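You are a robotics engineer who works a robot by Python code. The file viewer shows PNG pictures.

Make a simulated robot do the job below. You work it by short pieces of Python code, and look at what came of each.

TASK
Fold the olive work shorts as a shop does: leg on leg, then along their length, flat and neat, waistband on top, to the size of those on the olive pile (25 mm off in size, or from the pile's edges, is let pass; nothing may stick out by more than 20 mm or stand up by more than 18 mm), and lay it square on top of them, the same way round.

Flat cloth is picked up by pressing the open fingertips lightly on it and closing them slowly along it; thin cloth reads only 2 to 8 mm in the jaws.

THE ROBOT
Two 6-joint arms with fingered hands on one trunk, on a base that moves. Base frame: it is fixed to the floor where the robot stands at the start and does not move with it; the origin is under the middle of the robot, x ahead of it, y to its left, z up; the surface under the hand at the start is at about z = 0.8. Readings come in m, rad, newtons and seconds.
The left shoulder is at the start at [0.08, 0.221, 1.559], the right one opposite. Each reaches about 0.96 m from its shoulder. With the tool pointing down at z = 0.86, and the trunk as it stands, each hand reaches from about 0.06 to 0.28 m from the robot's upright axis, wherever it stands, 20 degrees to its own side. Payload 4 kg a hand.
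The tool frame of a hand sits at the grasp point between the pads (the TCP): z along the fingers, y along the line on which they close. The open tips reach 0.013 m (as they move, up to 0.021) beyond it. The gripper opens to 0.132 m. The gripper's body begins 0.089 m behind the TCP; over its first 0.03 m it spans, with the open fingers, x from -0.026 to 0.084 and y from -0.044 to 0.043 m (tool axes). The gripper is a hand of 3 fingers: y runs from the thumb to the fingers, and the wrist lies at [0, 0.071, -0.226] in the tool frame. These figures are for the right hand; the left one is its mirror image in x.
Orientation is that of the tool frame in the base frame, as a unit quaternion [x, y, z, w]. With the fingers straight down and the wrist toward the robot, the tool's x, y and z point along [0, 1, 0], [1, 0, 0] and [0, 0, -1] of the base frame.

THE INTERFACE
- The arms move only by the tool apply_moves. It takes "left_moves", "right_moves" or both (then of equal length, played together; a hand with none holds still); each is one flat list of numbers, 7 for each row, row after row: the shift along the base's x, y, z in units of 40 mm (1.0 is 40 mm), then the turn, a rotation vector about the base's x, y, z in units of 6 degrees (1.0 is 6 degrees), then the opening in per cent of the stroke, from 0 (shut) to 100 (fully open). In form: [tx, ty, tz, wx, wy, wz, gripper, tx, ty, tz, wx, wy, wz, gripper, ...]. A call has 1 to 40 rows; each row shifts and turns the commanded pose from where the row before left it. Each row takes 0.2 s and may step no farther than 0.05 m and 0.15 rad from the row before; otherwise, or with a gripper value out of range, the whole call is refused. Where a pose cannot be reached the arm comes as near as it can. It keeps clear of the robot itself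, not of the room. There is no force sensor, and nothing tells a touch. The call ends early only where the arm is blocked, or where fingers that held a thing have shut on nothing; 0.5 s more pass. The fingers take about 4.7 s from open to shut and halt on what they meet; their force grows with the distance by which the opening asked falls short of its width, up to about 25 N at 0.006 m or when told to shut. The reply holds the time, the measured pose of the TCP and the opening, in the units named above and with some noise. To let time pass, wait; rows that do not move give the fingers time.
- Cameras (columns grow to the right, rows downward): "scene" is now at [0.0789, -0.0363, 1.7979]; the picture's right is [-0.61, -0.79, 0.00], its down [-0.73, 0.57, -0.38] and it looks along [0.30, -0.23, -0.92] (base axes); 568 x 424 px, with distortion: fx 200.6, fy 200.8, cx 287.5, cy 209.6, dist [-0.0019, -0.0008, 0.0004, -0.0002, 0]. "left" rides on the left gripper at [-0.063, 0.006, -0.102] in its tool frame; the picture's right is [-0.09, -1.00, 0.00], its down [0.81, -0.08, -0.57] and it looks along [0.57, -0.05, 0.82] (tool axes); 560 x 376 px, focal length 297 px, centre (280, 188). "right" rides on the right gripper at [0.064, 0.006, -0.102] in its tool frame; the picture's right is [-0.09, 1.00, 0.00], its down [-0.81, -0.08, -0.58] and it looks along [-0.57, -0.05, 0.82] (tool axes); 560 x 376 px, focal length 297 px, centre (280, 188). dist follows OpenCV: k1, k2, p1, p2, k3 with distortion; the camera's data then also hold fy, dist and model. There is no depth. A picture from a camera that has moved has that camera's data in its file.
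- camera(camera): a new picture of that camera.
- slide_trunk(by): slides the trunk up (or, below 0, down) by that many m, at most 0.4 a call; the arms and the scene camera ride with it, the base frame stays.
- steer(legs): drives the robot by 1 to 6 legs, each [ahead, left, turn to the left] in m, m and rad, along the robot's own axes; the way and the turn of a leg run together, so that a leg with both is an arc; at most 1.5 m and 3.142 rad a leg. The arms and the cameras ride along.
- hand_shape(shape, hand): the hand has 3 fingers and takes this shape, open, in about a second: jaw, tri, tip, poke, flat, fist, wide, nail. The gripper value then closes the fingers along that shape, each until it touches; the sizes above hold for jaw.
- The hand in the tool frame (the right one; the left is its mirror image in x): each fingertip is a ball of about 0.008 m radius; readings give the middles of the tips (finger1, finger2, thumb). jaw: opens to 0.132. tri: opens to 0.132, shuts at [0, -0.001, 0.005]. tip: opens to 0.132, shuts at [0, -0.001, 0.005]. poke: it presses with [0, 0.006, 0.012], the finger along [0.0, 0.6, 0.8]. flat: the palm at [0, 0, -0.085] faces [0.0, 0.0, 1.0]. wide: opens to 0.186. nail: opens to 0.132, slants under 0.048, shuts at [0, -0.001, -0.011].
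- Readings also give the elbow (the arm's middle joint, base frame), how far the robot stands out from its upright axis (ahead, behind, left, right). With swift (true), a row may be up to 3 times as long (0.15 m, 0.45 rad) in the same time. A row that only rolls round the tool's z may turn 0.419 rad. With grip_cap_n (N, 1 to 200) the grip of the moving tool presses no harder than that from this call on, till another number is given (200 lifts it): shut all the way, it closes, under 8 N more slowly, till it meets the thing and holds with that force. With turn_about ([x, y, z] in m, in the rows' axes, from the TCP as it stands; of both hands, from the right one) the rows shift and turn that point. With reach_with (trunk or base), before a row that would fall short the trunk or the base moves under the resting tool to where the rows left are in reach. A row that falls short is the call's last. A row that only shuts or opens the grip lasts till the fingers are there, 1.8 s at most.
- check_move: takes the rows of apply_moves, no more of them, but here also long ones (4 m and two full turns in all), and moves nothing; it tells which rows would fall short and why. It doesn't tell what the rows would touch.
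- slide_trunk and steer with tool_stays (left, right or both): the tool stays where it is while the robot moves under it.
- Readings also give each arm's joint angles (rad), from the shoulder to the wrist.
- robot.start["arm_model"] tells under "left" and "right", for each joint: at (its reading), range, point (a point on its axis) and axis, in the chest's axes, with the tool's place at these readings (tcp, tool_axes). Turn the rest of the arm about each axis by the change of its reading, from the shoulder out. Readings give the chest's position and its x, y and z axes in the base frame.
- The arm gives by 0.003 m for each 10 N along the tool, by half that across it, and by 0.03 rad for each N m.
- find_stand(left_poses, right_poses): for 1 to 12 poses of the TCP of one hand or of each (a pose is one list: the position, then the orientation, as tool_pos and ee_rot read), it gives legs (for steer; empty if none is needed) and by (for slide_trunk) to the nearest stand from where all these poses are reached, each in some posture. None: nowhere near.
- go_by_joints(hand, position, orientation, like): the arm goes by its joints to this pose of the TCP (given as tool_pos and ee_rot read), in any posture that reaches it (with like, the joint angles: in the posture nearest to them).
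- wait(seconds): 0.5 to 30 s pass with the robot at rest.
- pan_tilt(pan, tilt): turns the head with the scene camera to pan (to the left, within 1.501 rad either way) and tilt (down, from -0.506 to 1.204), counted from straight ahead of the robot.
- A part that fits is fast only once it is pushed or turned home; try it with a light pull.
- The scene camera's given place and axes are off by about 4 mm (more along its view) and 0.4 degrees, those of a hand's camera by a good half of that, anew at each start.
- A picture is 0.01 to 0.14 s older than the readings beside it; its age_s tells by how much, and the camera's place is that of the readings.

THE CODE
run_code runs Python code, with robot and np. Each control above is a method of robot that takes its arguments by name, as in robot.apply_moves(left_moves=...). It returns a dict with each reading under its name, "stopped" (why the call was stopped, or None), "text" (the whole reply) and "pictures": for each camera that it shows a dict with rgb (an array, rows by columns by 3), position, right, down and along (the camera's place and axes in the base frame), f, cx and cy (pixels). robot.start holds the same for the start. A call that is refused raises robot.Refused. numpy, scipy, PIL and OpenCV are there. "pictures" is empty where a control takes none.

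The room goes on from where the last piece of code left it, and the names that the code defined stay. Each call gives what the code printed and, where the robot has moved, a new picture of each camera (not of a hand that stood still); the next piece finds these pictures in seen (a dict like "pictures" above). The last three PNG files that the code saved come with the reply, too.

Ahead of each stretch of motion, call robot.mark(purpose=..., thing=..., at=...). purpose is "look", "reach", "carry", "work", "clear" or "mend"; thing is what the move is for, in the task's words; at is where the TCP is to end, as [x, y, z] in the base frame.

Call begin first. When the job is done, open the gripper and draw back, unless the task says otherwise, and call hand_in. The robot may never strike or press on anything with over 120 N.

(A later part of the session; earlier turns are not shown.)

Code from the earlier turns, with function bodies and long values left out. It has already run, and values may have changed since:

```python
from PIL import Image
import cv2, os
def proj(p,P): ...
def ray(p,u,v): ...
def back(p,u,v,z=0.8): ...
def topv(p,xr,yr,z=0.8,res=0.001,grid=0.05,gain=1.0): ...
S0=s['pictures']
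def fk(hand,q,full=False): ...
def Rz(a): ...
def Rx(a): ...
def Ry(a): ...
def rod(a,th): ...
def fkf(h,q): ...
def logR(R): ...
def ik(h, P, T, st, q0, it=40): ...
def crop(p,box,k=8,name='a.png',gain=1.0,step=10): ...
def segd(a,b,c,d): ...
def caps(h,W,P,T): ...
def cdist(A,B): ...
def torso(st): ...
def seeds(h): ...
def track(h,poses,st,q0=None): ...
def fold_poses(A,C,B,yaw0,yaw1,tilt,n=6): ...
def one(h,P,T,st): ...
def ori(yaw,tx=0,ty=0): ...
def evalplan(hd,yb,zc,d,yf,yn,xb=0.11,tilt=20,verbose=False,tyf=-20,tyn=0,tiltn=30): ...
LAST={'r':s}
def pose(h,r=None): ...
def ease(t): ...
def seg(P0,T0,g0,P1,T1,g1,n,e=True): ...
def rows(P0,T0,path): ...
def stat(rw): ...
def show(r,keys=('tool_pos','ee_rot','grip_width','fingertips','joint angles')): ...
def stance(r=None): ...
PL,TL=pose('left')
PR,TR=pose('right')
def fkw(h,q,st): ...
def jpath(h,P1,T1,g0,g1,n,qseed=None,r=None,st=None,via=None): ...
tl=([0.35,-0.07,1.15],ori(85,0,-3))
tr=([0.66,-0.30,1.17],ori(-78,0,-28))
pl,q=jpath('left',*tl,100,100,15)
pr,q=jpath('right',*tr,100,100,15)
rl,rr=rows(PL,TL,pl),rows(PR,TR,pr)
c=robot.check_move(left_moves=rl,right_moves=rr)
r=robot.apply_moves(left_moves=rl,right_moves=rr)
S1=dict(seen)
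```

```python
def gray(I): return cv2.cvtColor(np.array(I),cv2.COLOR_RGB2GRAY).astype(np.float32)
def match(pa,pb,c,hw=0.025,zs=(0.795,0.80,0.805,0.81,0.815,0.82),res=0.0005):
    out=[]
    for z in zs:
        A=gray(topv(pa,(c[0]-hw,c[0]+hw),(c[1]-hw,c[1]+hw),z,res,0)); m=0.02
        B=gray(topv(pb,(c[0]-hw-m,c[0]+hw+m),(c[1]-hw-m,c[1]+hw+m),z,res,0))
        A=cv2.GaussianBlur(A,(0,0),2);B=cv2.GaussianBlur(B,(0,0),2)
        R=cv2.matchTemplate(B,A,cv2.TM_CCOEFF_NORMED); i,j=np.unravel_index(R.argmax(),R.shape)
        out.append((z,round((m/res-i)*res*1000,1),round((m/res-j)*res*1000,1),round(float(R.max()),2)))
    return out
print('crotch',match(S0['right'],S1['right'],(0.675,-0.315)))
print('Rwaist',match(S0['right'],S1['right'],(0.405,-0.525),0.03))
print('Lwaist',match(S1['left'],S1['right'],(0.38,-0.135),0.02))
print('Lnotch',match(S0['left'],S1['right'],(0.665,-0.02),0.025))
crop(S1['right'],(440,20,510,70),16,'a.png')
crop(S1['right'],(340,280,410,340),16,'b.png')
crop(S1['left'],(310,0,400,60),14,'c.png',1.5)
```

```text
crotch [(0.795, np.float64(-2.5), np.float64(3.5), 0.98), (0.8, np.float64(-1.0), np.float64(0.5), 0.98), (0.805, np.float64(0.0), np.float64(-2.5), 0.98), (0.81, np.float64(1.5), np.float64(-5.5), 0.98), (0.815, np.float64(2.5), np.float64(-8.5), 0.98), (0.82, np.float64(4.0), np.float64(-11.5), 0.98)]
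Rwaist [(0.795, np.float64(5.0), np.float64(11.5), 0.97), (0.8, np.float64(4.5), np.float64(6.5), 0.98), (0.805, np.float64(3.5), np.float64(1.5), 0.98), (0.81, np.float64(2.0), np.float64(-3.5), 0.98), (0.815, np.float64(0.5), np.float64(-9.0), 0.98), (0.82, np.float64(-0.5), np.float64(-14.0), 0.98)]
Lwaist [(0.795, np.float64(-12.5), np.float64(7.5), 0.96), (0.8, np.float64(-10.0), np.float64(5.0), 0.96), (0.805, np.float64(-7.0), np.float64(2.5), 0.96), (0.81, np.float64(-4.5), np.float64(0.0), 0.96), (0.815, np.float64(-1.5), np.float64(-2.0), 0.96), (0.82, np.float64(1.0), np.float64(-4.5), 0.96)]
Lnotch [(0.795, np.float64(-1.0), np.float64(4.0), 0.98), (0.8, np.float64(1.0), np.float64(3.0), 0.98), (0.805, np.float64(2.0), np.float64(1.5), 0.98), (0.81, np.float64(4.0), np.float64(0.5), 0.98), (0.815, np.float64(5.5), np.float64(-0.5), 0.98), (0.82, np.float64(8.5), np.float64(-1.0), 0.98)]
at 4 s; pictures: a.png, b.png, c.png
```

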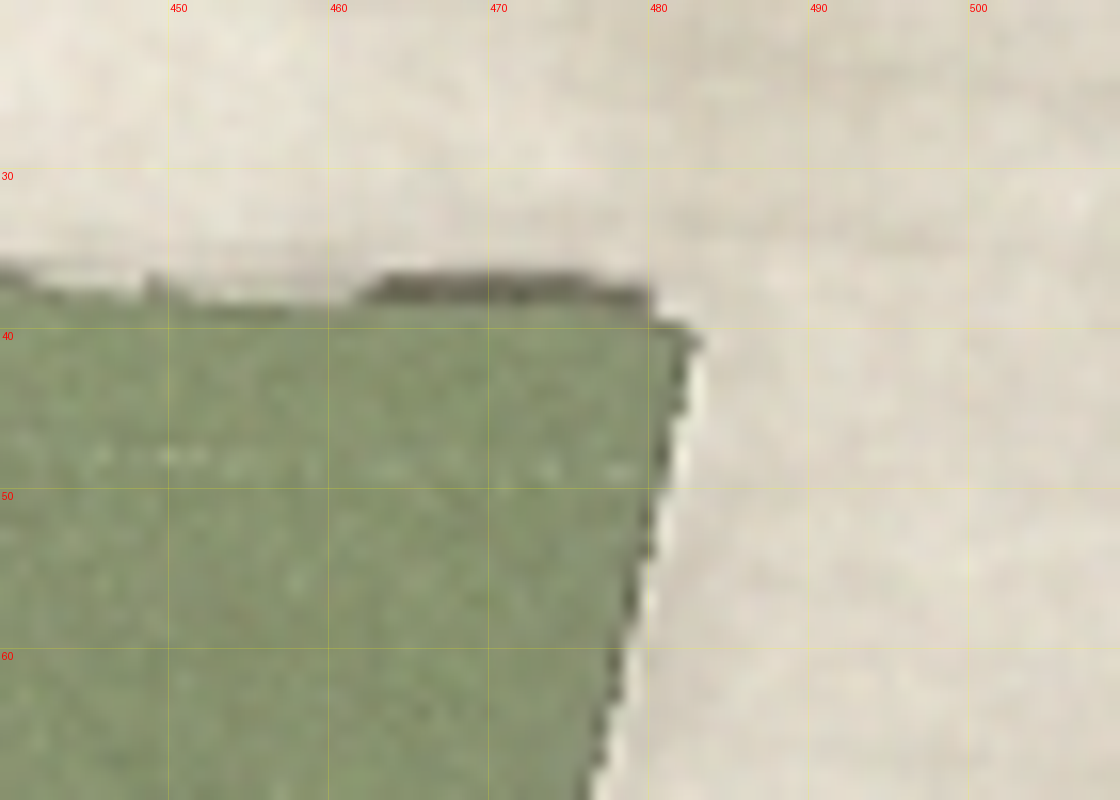

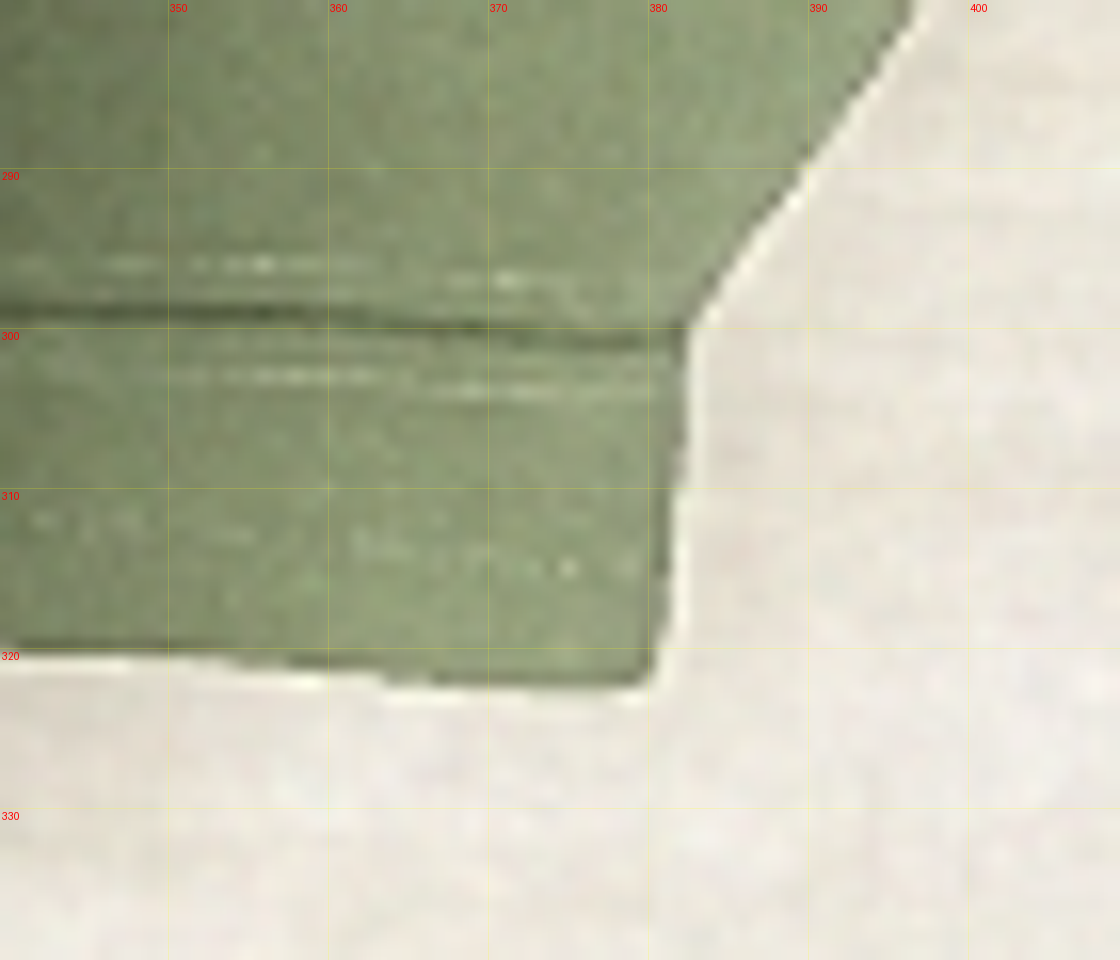

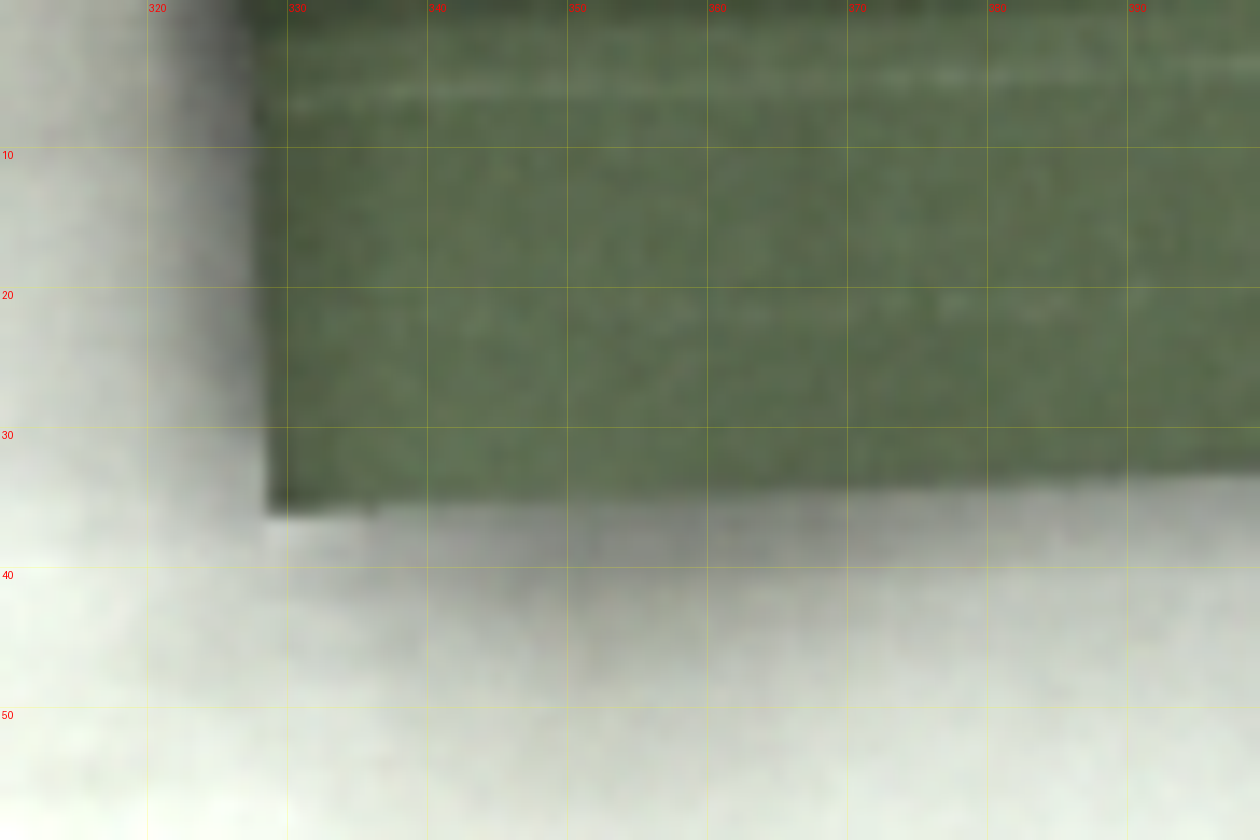

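```python
def leg_to(x,y,hd,r=None):
    b=(r or LAST['r'])['robot x, y, heading']; th=hd-b[2]
    d=Rz(-(b[2]+th/2))[:2,:2]@np.array([x-b[0],y-b[1]]); k=np.sinc(th/2/np.pi)
    return [float(d[0]/k),float(d[1]/k),float(th)]
lg=leg_to(0.095,-0.455,np.radians(20)); print(lg)
robot.mark(purpose='reach',thing='olive work shorts (right leg corners)',at=[0.82,-0.51,1.17])
r=robot.steer(legs=[lg]); show(r); print(r['stands out'])
```

```text
[0.014206596828672874, -0.4668108729155252, 0.3480658503988659]
stopped None clock 8.2 base [0.0956, -0.4642, 0.344] chest [0.1084, -0.4672, 1.5609]
left [0.447, -0.4092, 1.15] [-0.13, 0.991, 0.007, 0.026] 0.132 [[-0.0127, 0.0745, 0.005], [0.0114, 0.0745, 0.005], [0.0002, -0.0742, 0.0045]] [-0.698, 0.019, 0.0, 2.251, 0.532, -1.756, 2.4]
right [0.8169, -0.52, 1.1704] [0.934, 0.265, 0.241, -0.015] 0.132 [[0.0125, 0.0739, 0.0052], [-0.0115, 0.0739, 0.0048], [-0.0001, -0.075, 0.0036]] [0.284, 0.415, 0.0, 1.714, 0.789, -1.918, 1.265]
[0.7, 0.29, 0.31, 0.43]
at 8 s; pictures: scene, right, left
```

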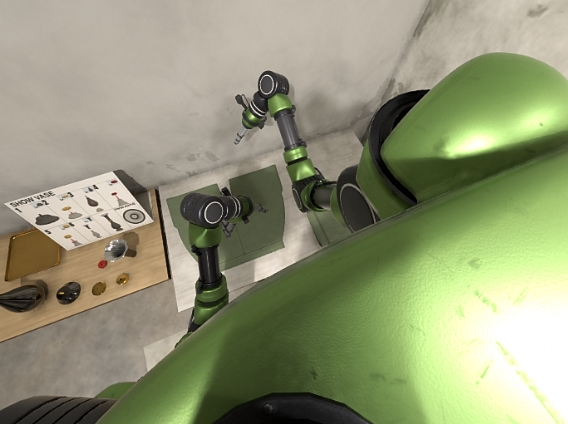

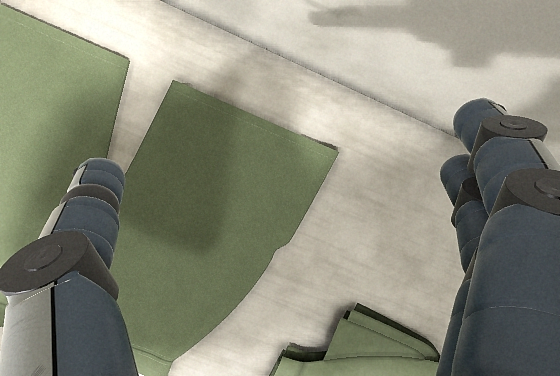

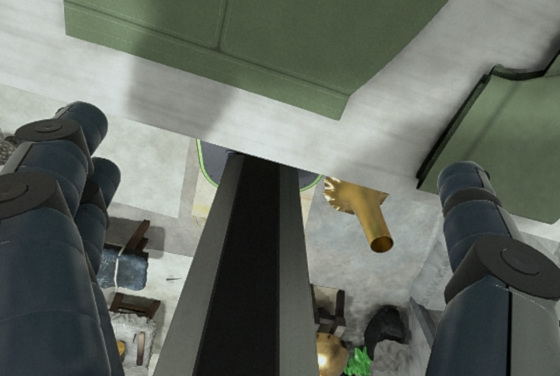

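```python
S2=dict(seen)
topv(S2['right'],(0.3,1.0),(-1.1,-0.3),z=0.805,res=0.0006).save('a.png')
topv(S2['left'],(0.2,0.7),(-1.1,-0.3),z=0.805,res=0.0006,gain=1.3).save('b.png')
crop(S2['right'],(260,290,450,376),7,'c.png',1.3)
```

```text
at 8 s; pictures: a.png, b.png, c.png
```

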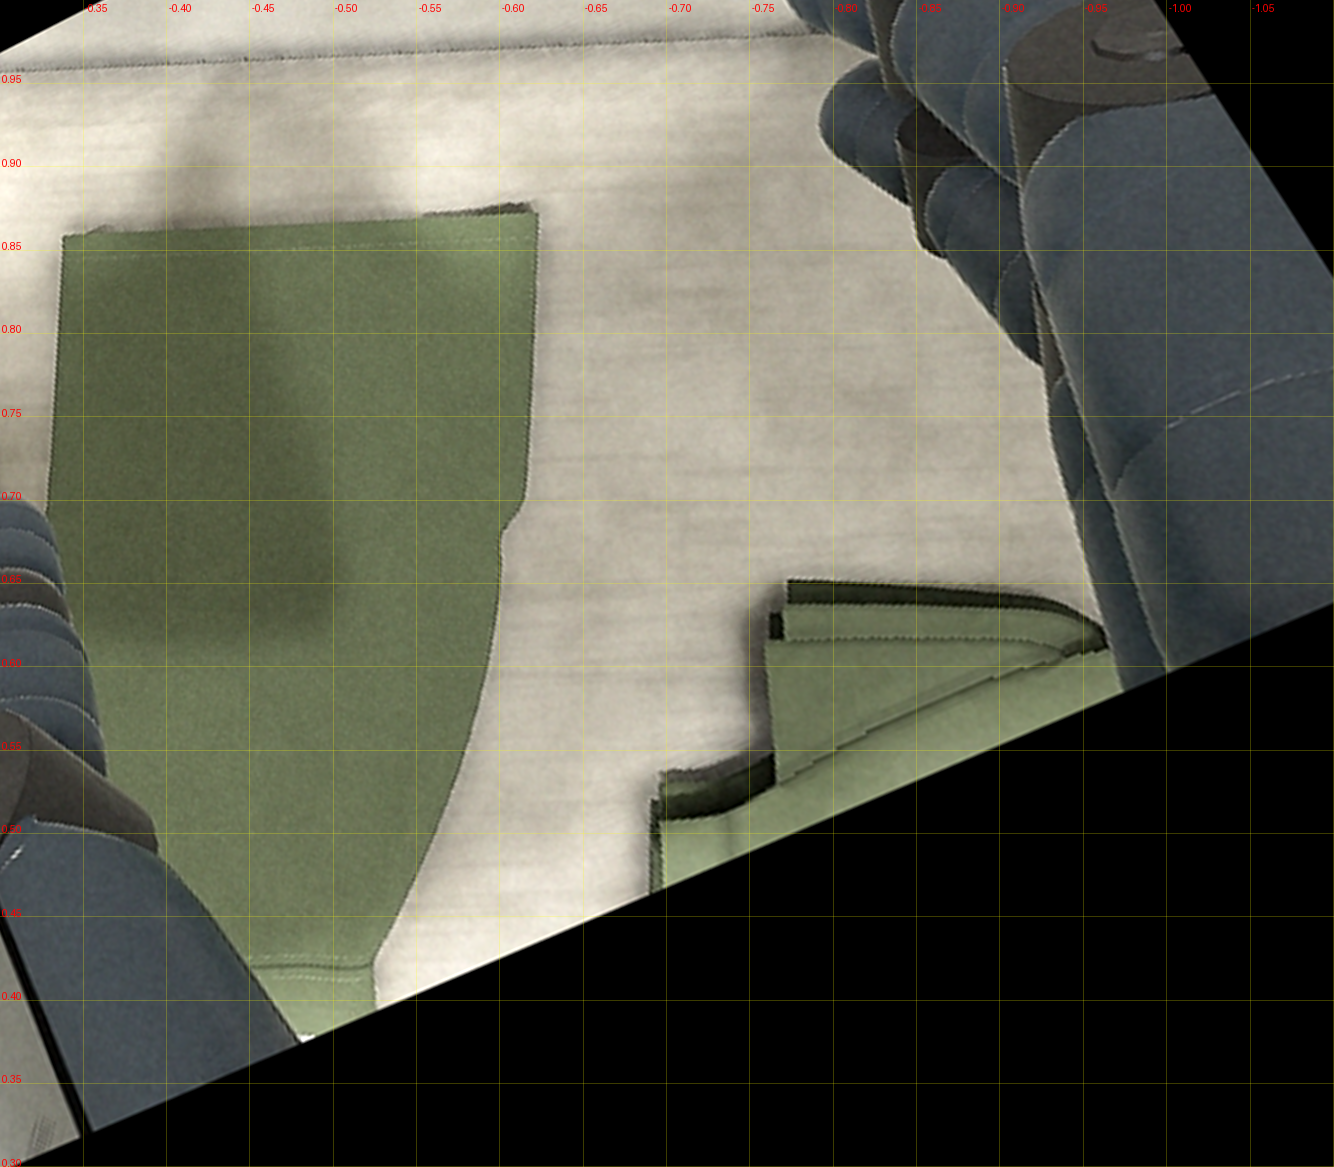

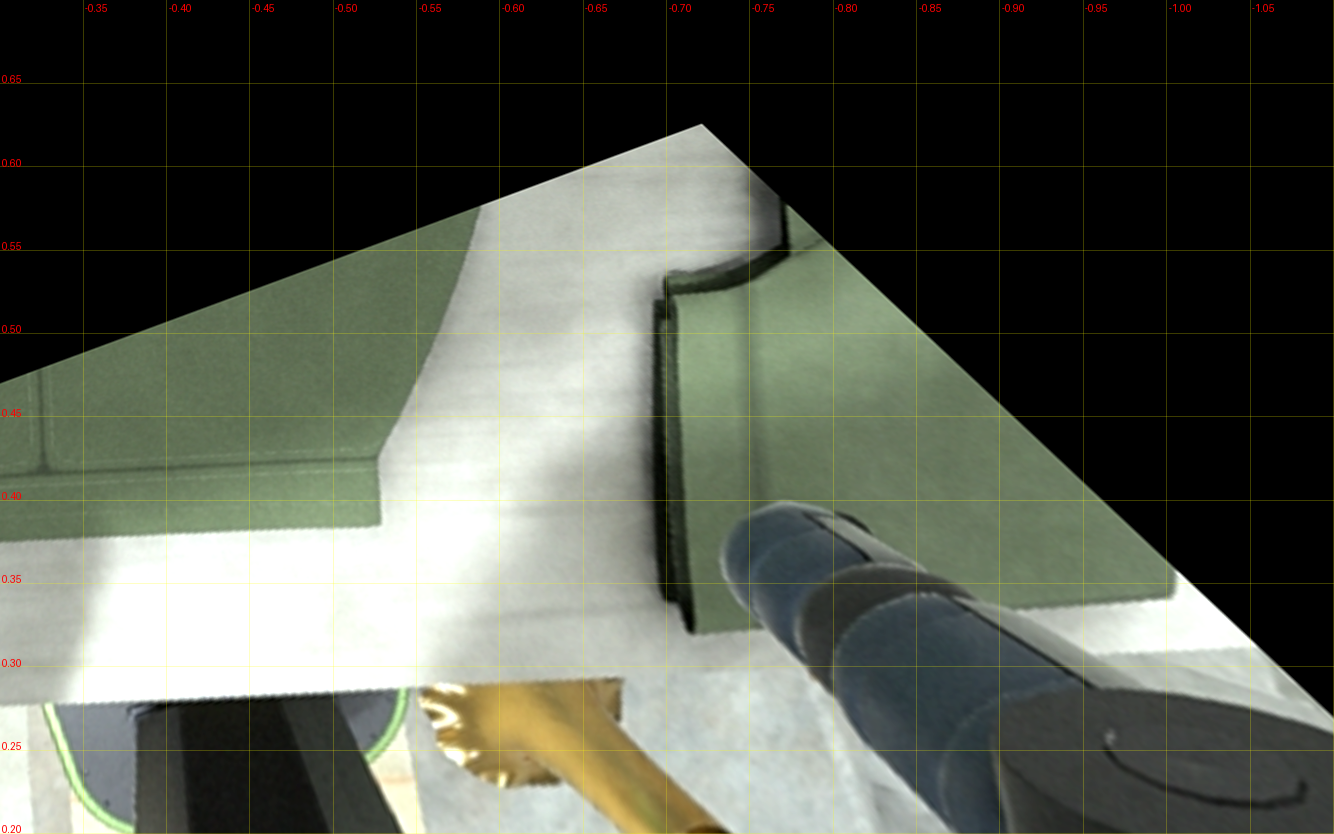

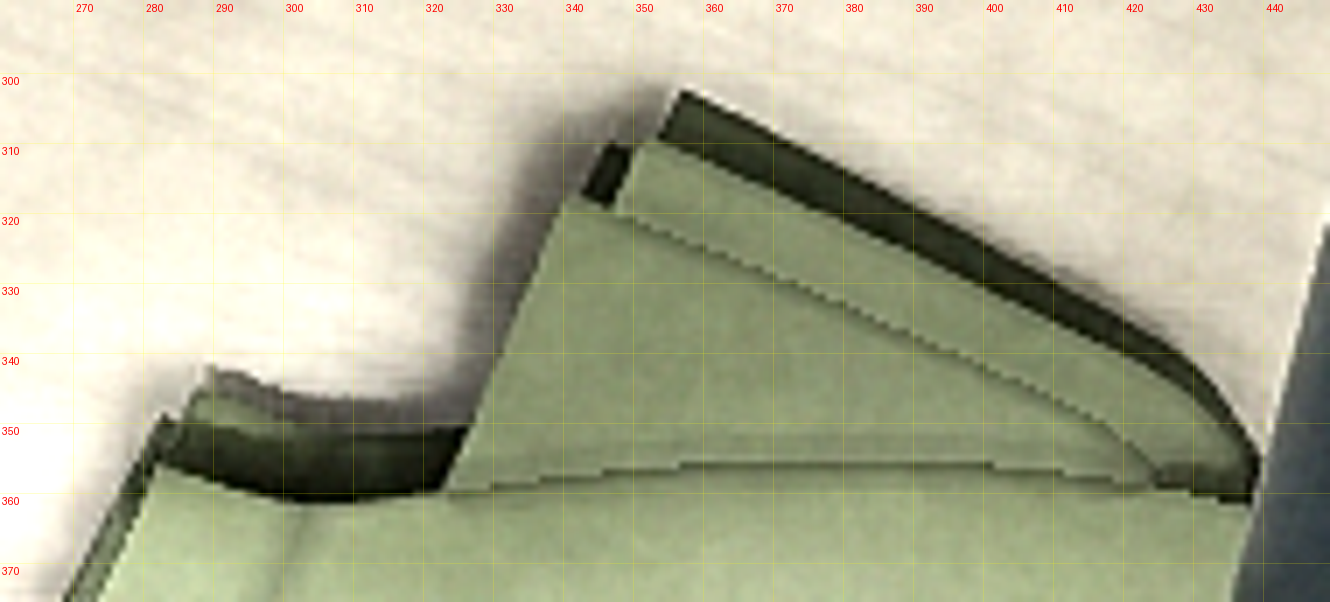

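```python
crop(S2['left'],(400,20,560,230),6,'a.png',1.6)
crop(S2['left'],(470,40,560,100),14,'b.png',1.8)
crop(S1['scene'],(310,110,385,180),16,'c.png',1.2,5)
```

```text
at 8 s; pictures: a.png, b.png, c.png
```

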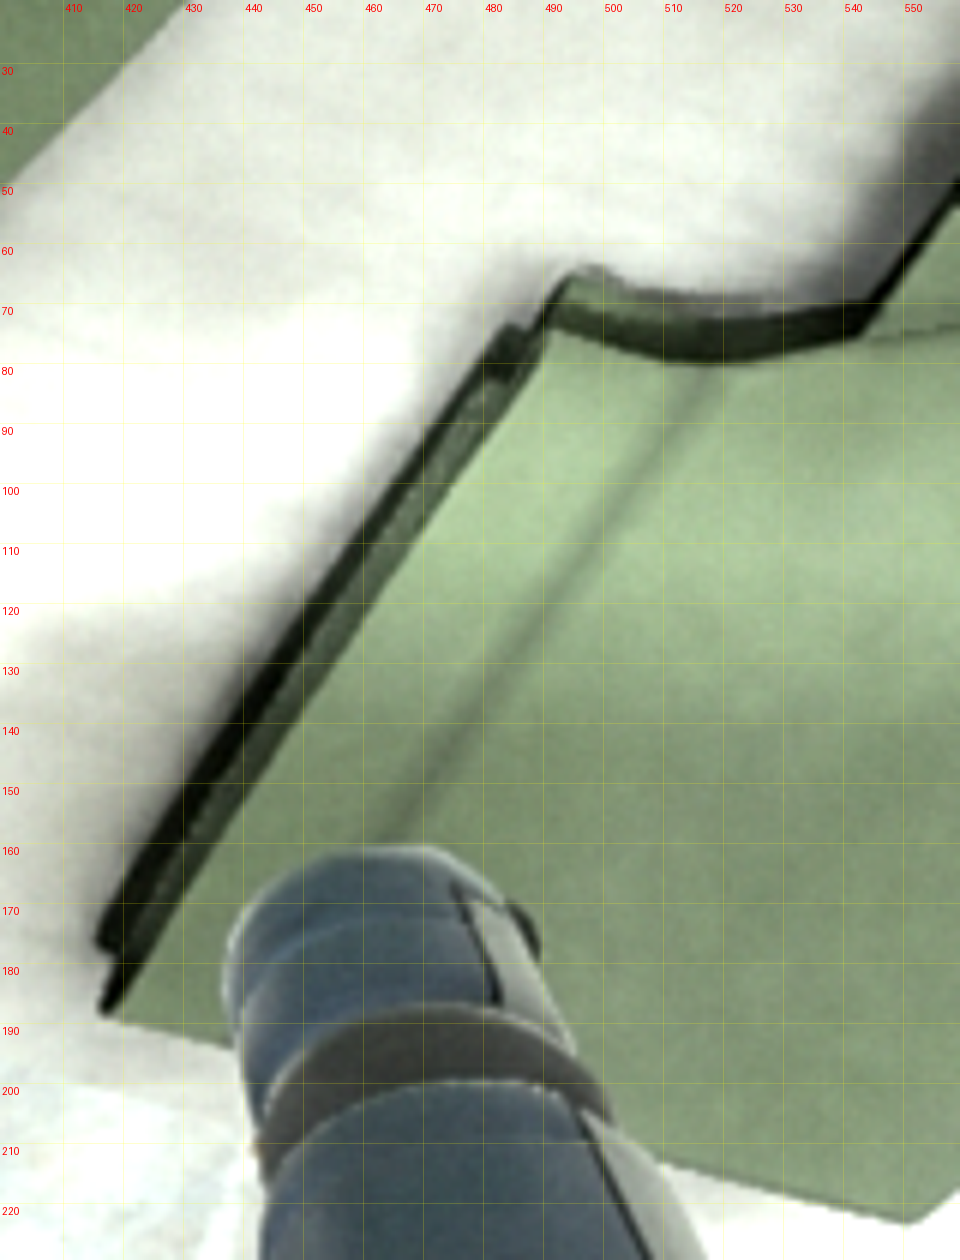

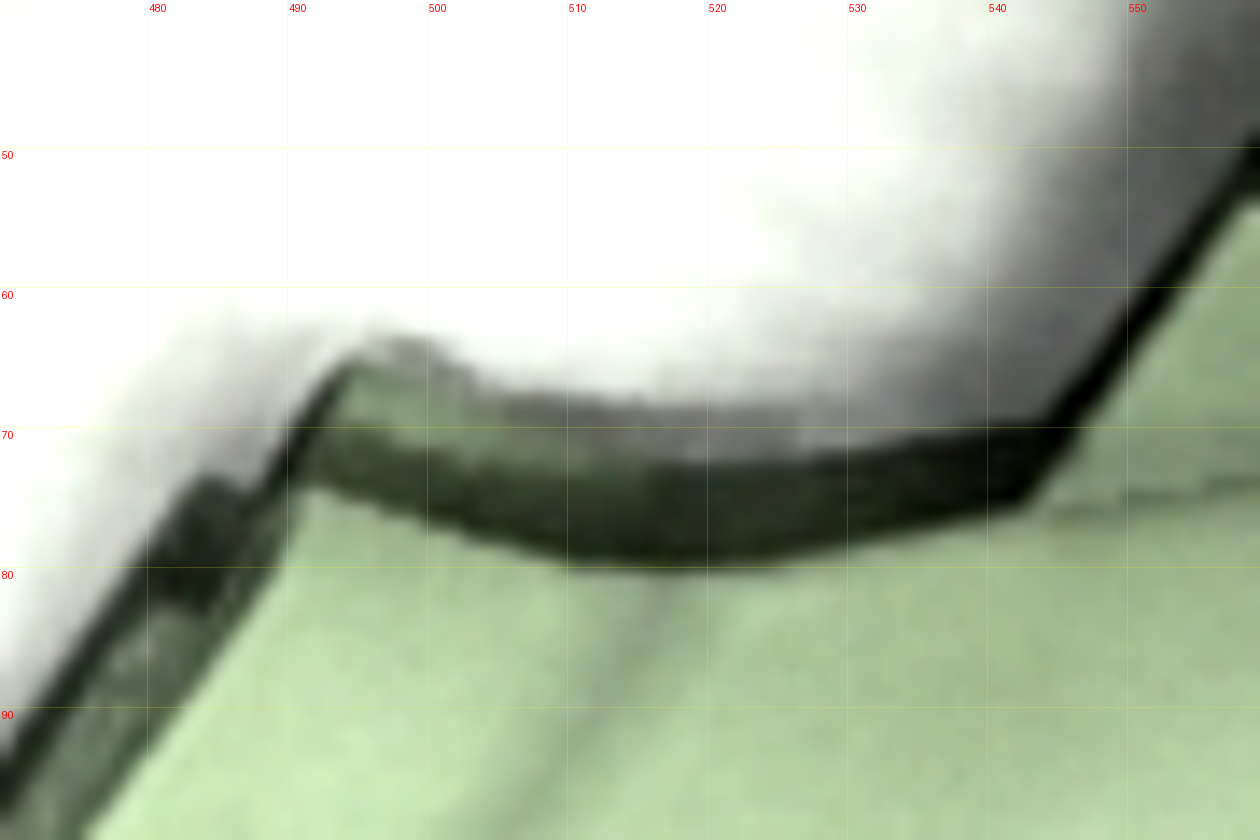

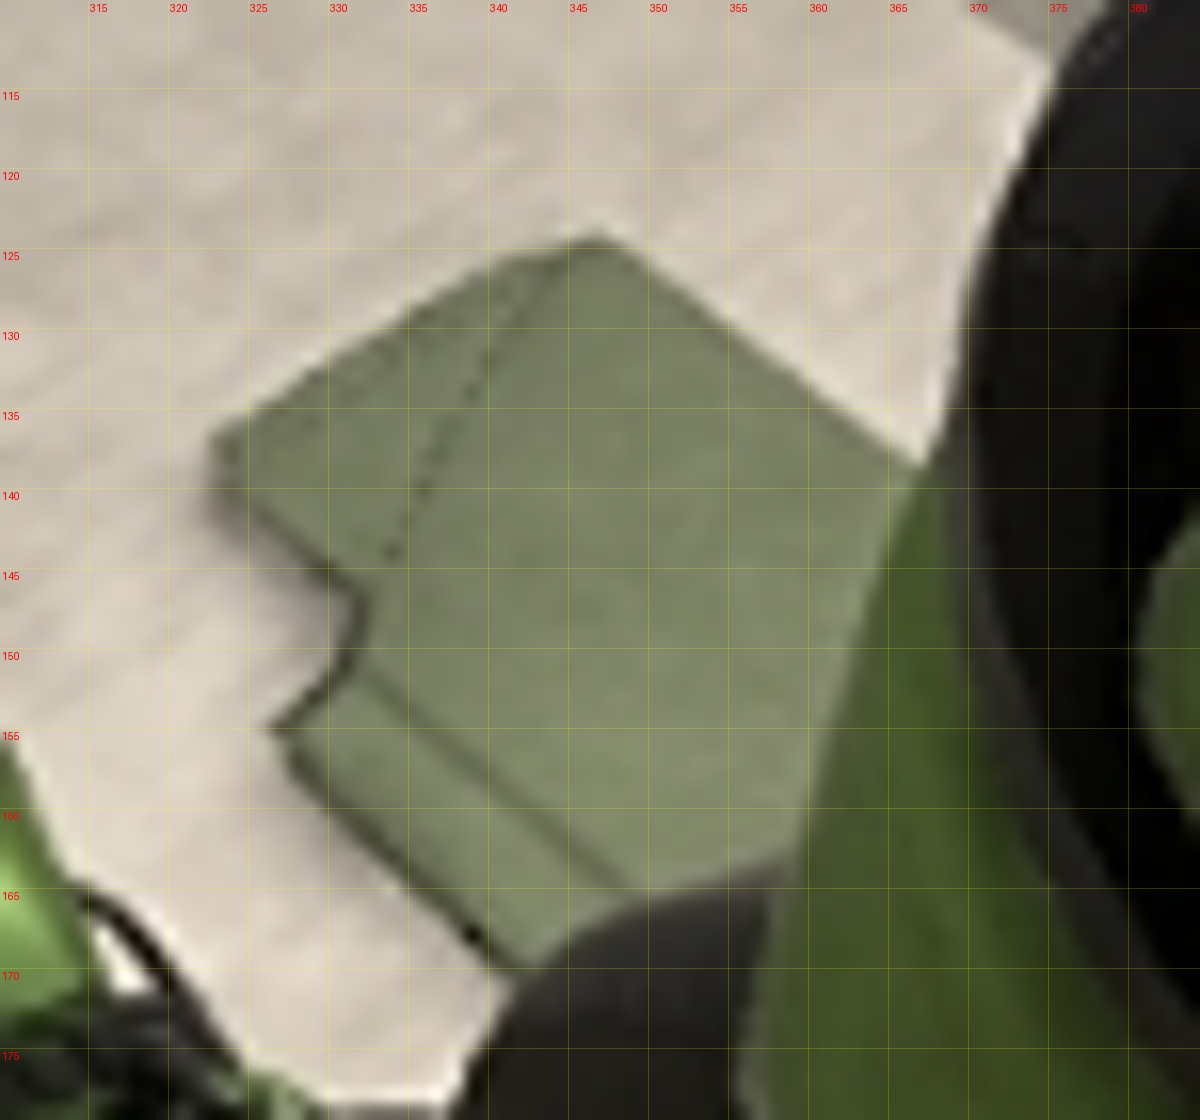

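```python
def tri(*obs):
    A=np.zeros((3,3));b=np.zeros(3)
    for p,u,v in obs:
        d=ray(p,u,v); M=np.eye(3)-np.outer(d,d); A+=M; b+=M@np.asarray(p['position'])
    X=np.linalg.solve(A,b)
    return np.round(X,4),[np.round(proj(p,X)-[u,v],1).tolist() for p,u,v in obs]
print('waist far corner',tri((S2['right'],281.7,356),(S2['left'],491.5,74)))
print('seam end',tri((S2['right'],302.5,361.3),(S2['left'],518,80)))
print('hem cross',tri((S2['right'],323,359.7),(S2['left'],543,76)))
print('shorts waist corner',tri((S1['right'],380,322.3),(S2['left'],343.5,120)))
print('hem corner',tri((S1['right'],483,40),(S2['right'],339,150)))
topv(S2['left'],(0.25,0.7),(-1.05,-0.6),z=0.822,res=0.0005,gain=1.3).save('a.png')
topv(S2['right'],(0.25,0.7),(-1.05,-0.6),z=0.822,res=0.0005,gain=1.1).save('b.png')
topv(S1['scene'],(0.25,0.7),(-1.05,-0.6),z=0.822,res=0.0005,gain=1.2).save('c.png')
```

```text
waist far corner (array([ 0.5222, -0.6862,  0.8286]), [[0.1, 0.2], [-0.2, -0.2]])
seam end (array([ 0.5286, -0.7227,  0.8313]), [[0.4, 0.6], [-0.6, -0.6]])
hem cross (array([ 0.5444, -0.7538,  0.8288]), [[0.0, 0.0], [-0.1, -0.0]])
shorts waist corner (array([ 0.3881, -0.529 ,  0.8113]), [[2.3, -0.6], [-2.8, 0.1]])
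hem corner (array([ 0.8738, -0.6208,  0.812 ]), [[-0.2, -0.5], [0.1, 0.5]])
at 8 s; pictures: a.png, b.png, c.png
```

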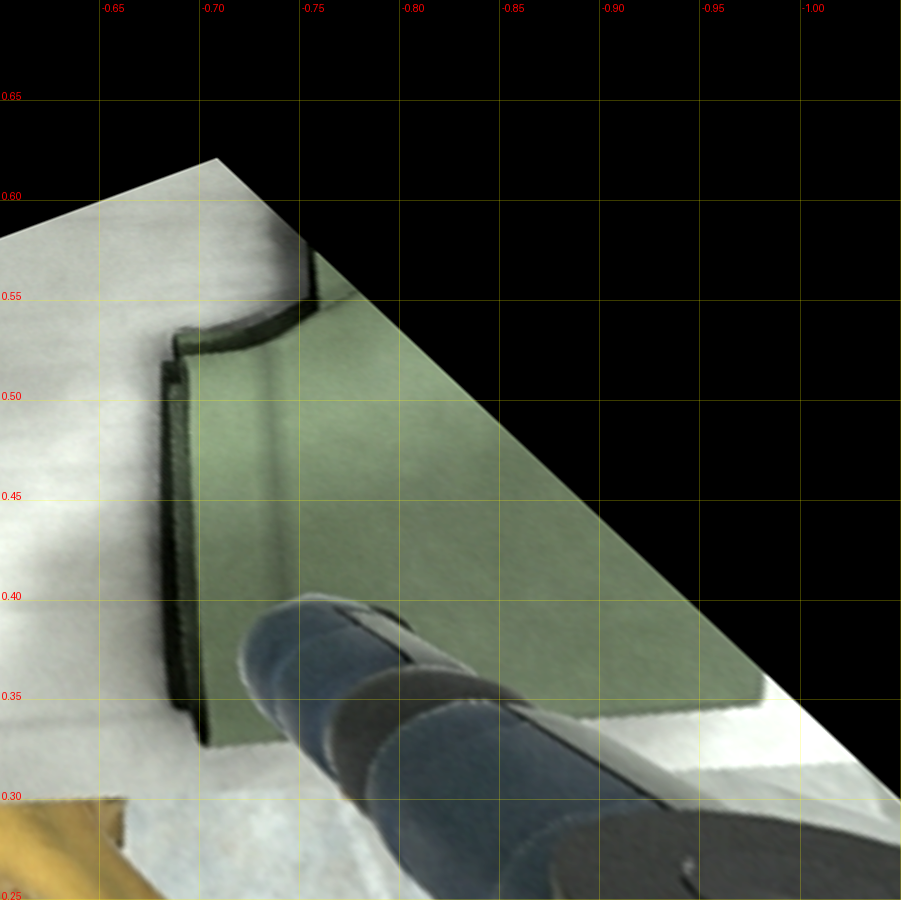

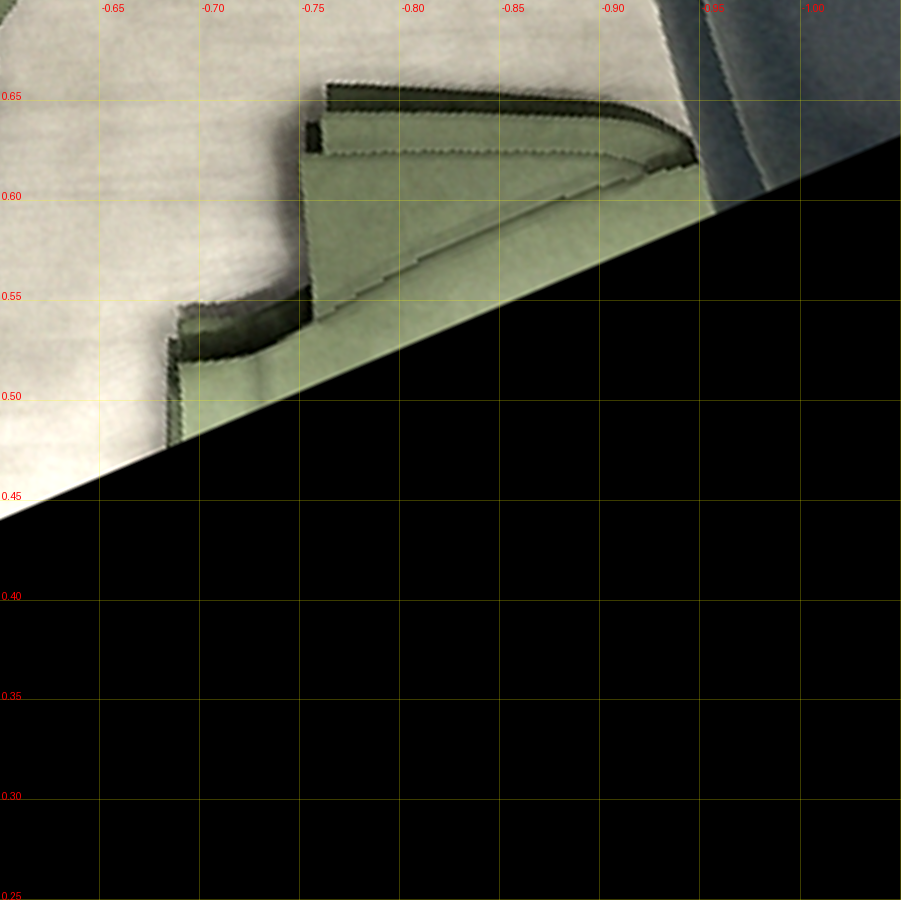

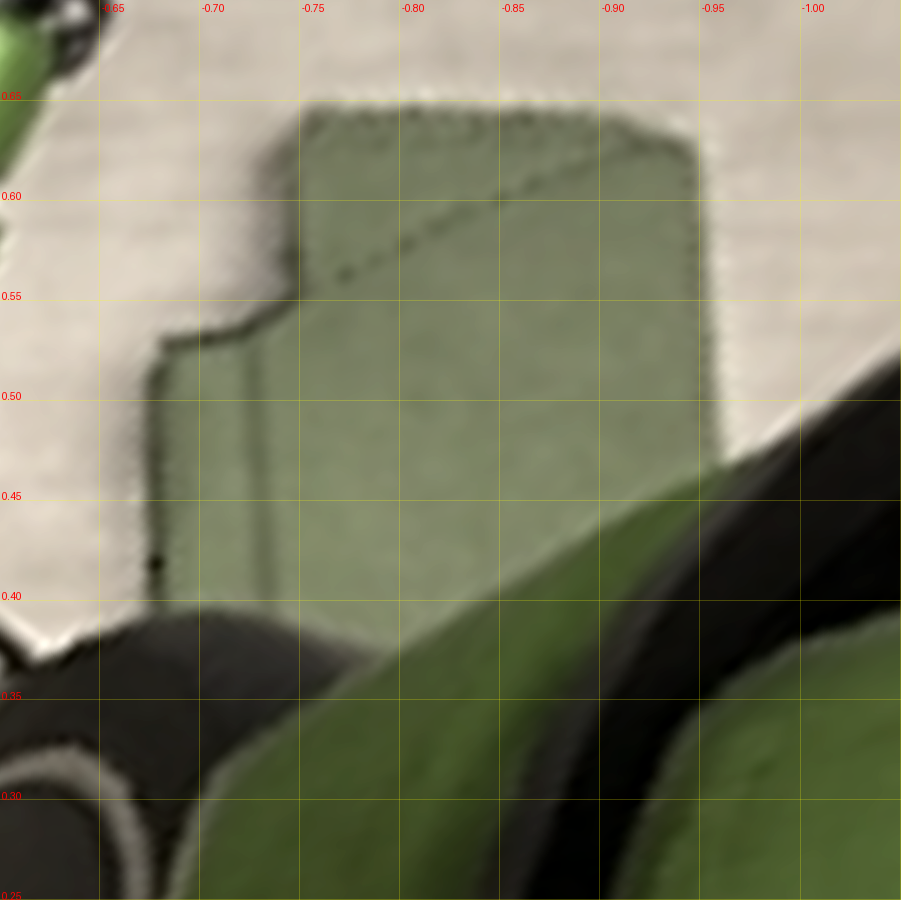

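```python
robot.mark(purpose='reach',thing='olive work shorts (right leg corners)',at=[0.817,-0.52,0.94])
r=robot.slide_trunk(by=-0.23); show(r); print(r['stands out'])
```

```text
stopped None clock 11.4 base [0.0955, -0.4641, 0.344] chest [0.1076, -0.4668, 1.3308]
left [0.4474, -0.4093, 0.9213] [-0.13, 0.991, 0.007, 0.026] 0.132 [[-0.0127, 0.0745, 0.005], [0.0114, 0.0745, 0.005], [0.0002, -0.0742, 0.0045]] [-0.698, 0.026, 0.0, 2.25, 0.534, -1.759, 2.403]
right [0.817, -0.5207, 0.9413] [0.933, 0.266, 0.241, -0.016] 0.132 [[0.0125, 0.0739, 0.0052], [-0.0115, 0.0739, 0.0048], [-0.0001, -0.075, 0.0036]] [0.288, 0.421, 0.0, 1.71, 0.791, -1.922, 1.265]
[0.7, 0.29, 0.31, 0.43]
at 11 s; pictures: scene, right, left
```

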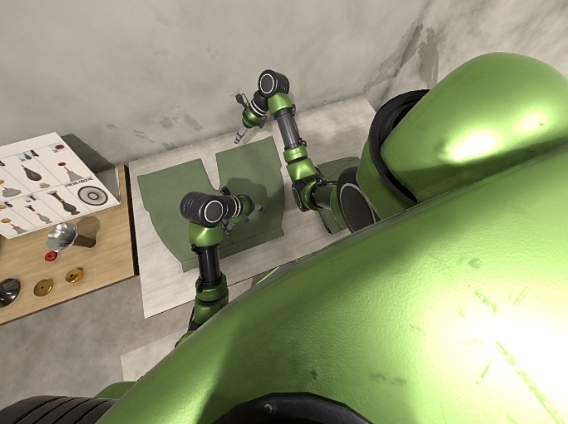

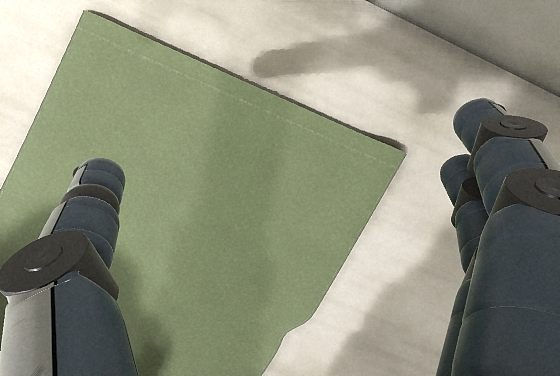

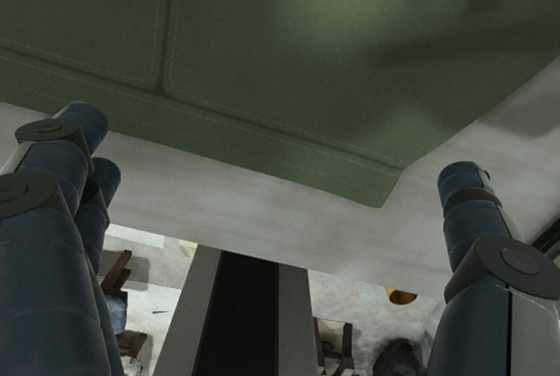

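```python
S3=dict(seen)
def match2(pa,pb,c,hw=(0.025,0.025),zs=np.arange(0.79,0.8201,0.005),res=0.0005,m=0.016,hp=False):
    out=[]
    for z in zs:
        A=gray(topv(pa,(c[0]-hw[0],c[0]+hw[0]),(c[1]-hw[1],c[1]+hw[1]),z,res,0))
        B=gray(topv(pb,(c[0]-hw[0]-m,c[0]+hw[0]+m),(c[1]-hw[1]-m,c[1]+hw[1]+m),z,res,0))
        A=cv2.GaussianBlur(A,(0,0),2);B=cv2.GaussianBlur(B,(0,0),2)
        if hp: A=A-cv2.GaussianBlur(A,(0,0),12);B=B-cv2.GaussianBlur(B,(0,0),12)
        R=cv2.matchTemplate(B,A,cv2.TM_CCOEFF_NORMED); i,j=np.unravel_index(R.argmax(),R.shape)
        out.append((round(float(z),3),round(float(m/res-i)*res*1000,1),round(float(m/res-j)*res*1000,1),round(float(R.max()),2)))
    return out
print('hemcorner',match2(S3['right'],S2['right'],(0.865,-0.615)))
print('hemcorner',match2(S3['right'],S1['right'],(0.865,-0.615)))
print('innerhem',match2(S3['right'],S1['right'],(0.85,-0.345),(0.015,0.015)))
print('innerhem',match2(S3['right'],S2['right'],(0.85,-0.345),(0.015,0.015)))
print('waistc',match2(S3['left'],S2['left'],(0.40,-0.525)))
print('seamx',match2(S3['left'],S2['left'],(0.42,-0.326),hp=True))
print('table',match2(S3['right'],S2['right'],(0.91,-0.66),(0.025,0.03),hp=True))
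print('table edge',match2(S3['left'],S2['left'],(0.285,-0.42),(0.008,0.02)))
topv(S3['right'],(0.65,0.95),(-0.7,-0.3),z=0.808,res=0.0003,grid=0.02).save('a.png')
topv(S3['left'],(0.27,0.55),(-0.65,-0.25),z=0.808,res=0.0003,gain=1.5,grid=0.02).save('b.png')
```

```text
hemcorner [(0.79, -2.5, 4.5, 0.94), (0.795, -2.0, 3.5, 0.94), (0.8, -1.5, 2.5, 0.94), (0.805, -1.0, 1.5, 0.94), (0.81, -0.5, 0.5, 0.94), (0.815, 0.0, -0.5, 0.94), (0.82, 0.5, -1.5, 0.94)]
hemcorner [(0.79, 3.5, -4.5, 0.92), (0.795, 2.5, -3.0, 0.93), (0.8, 1.5, -2.0, 0.94), (0.805, 0.5, -0.5, 0.95), (0.81, -0.5, 0.5, 0.96), (0.815, -1.5, 2.0, 0.96), (0.82, -3.0, 3.0, 0.96)]
innerhem [(0.79, 0.5, -7.0, 0.18), (0.795, 2.5, -9.5, 0.43), (0.8, 0.5, -5.0, 0.87), (0.805, -1.0, -1.0, 0.92), (0.81, -2.0, 3.0, 0.75), (0.815, -3.0, 7.5, 0.52), (0.82, 0.0, 11.0, 0.33)]
innerhem [(0.79, -6.0, 2.0, 0.15), (0.795, -5.5, 3.0, 0.38), (0.8, -3.5, -1.0, 0.84), (0.805, -3.0, 0.5, 0.9), (0.81, -2.5, 2.5, 0.71), (0.815, -2.5, 5.0, 0.46), (0.82, 5.0, 6.0, 0.23)]
waistc [(0.79, 5.5, 6.0, 0.92), (0.795, 5.5, 4.0, 0.94), (0.8, 4.0, 2.5, 0.96), (0.805, 3.0, 1.0, 0.97), (0.81, 1.5, -0.5, 0.98), (0.815, 0.0, -2.0, 0.98), (0.82, -1.5, -3.5, 0.99)]
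seamx [(0.79, 3.0, -3.0, 0.96), (0.795, 2.0, -2.5, 0.97), (0.8, 1.0, -1.5, 0.97), (0.805, 0.0, -1.0, 0.97), (0.81, -1.0, 0.0, 0.97), (0.815, -2.0, 0.5, 0.97), (0.82, -3.0, 1.5, 0.96)]
table [(0.79, -3.5, 3.0, 0.22), (0.795, -3.0, 2.0, 0.24), (0.8, -2.0, 0.5, 0.25), (0.805, -1.5, 0.0, 0.26), (0.81, -2.0, 1.0, 0.28), (0.815, -2.0, 0.5, 0.29), (0.82, -1.5, -1.0, 0.29)]
table edge [(0.79, 6.0, 2.0, 0.82), (0.795, 4.0, 9.0, 0.79), (0.8, 1.0, 0.5, 0.98), (0.805, -2.5, 16.0, 0.99), (0.81, -5.0, 16.0, 0.97), (0.815, -14.0, -0.5, 0.91), (0.82, -13.0, -0.5, 0.99)]
at 11 s; pictures: a.png, b.png
```

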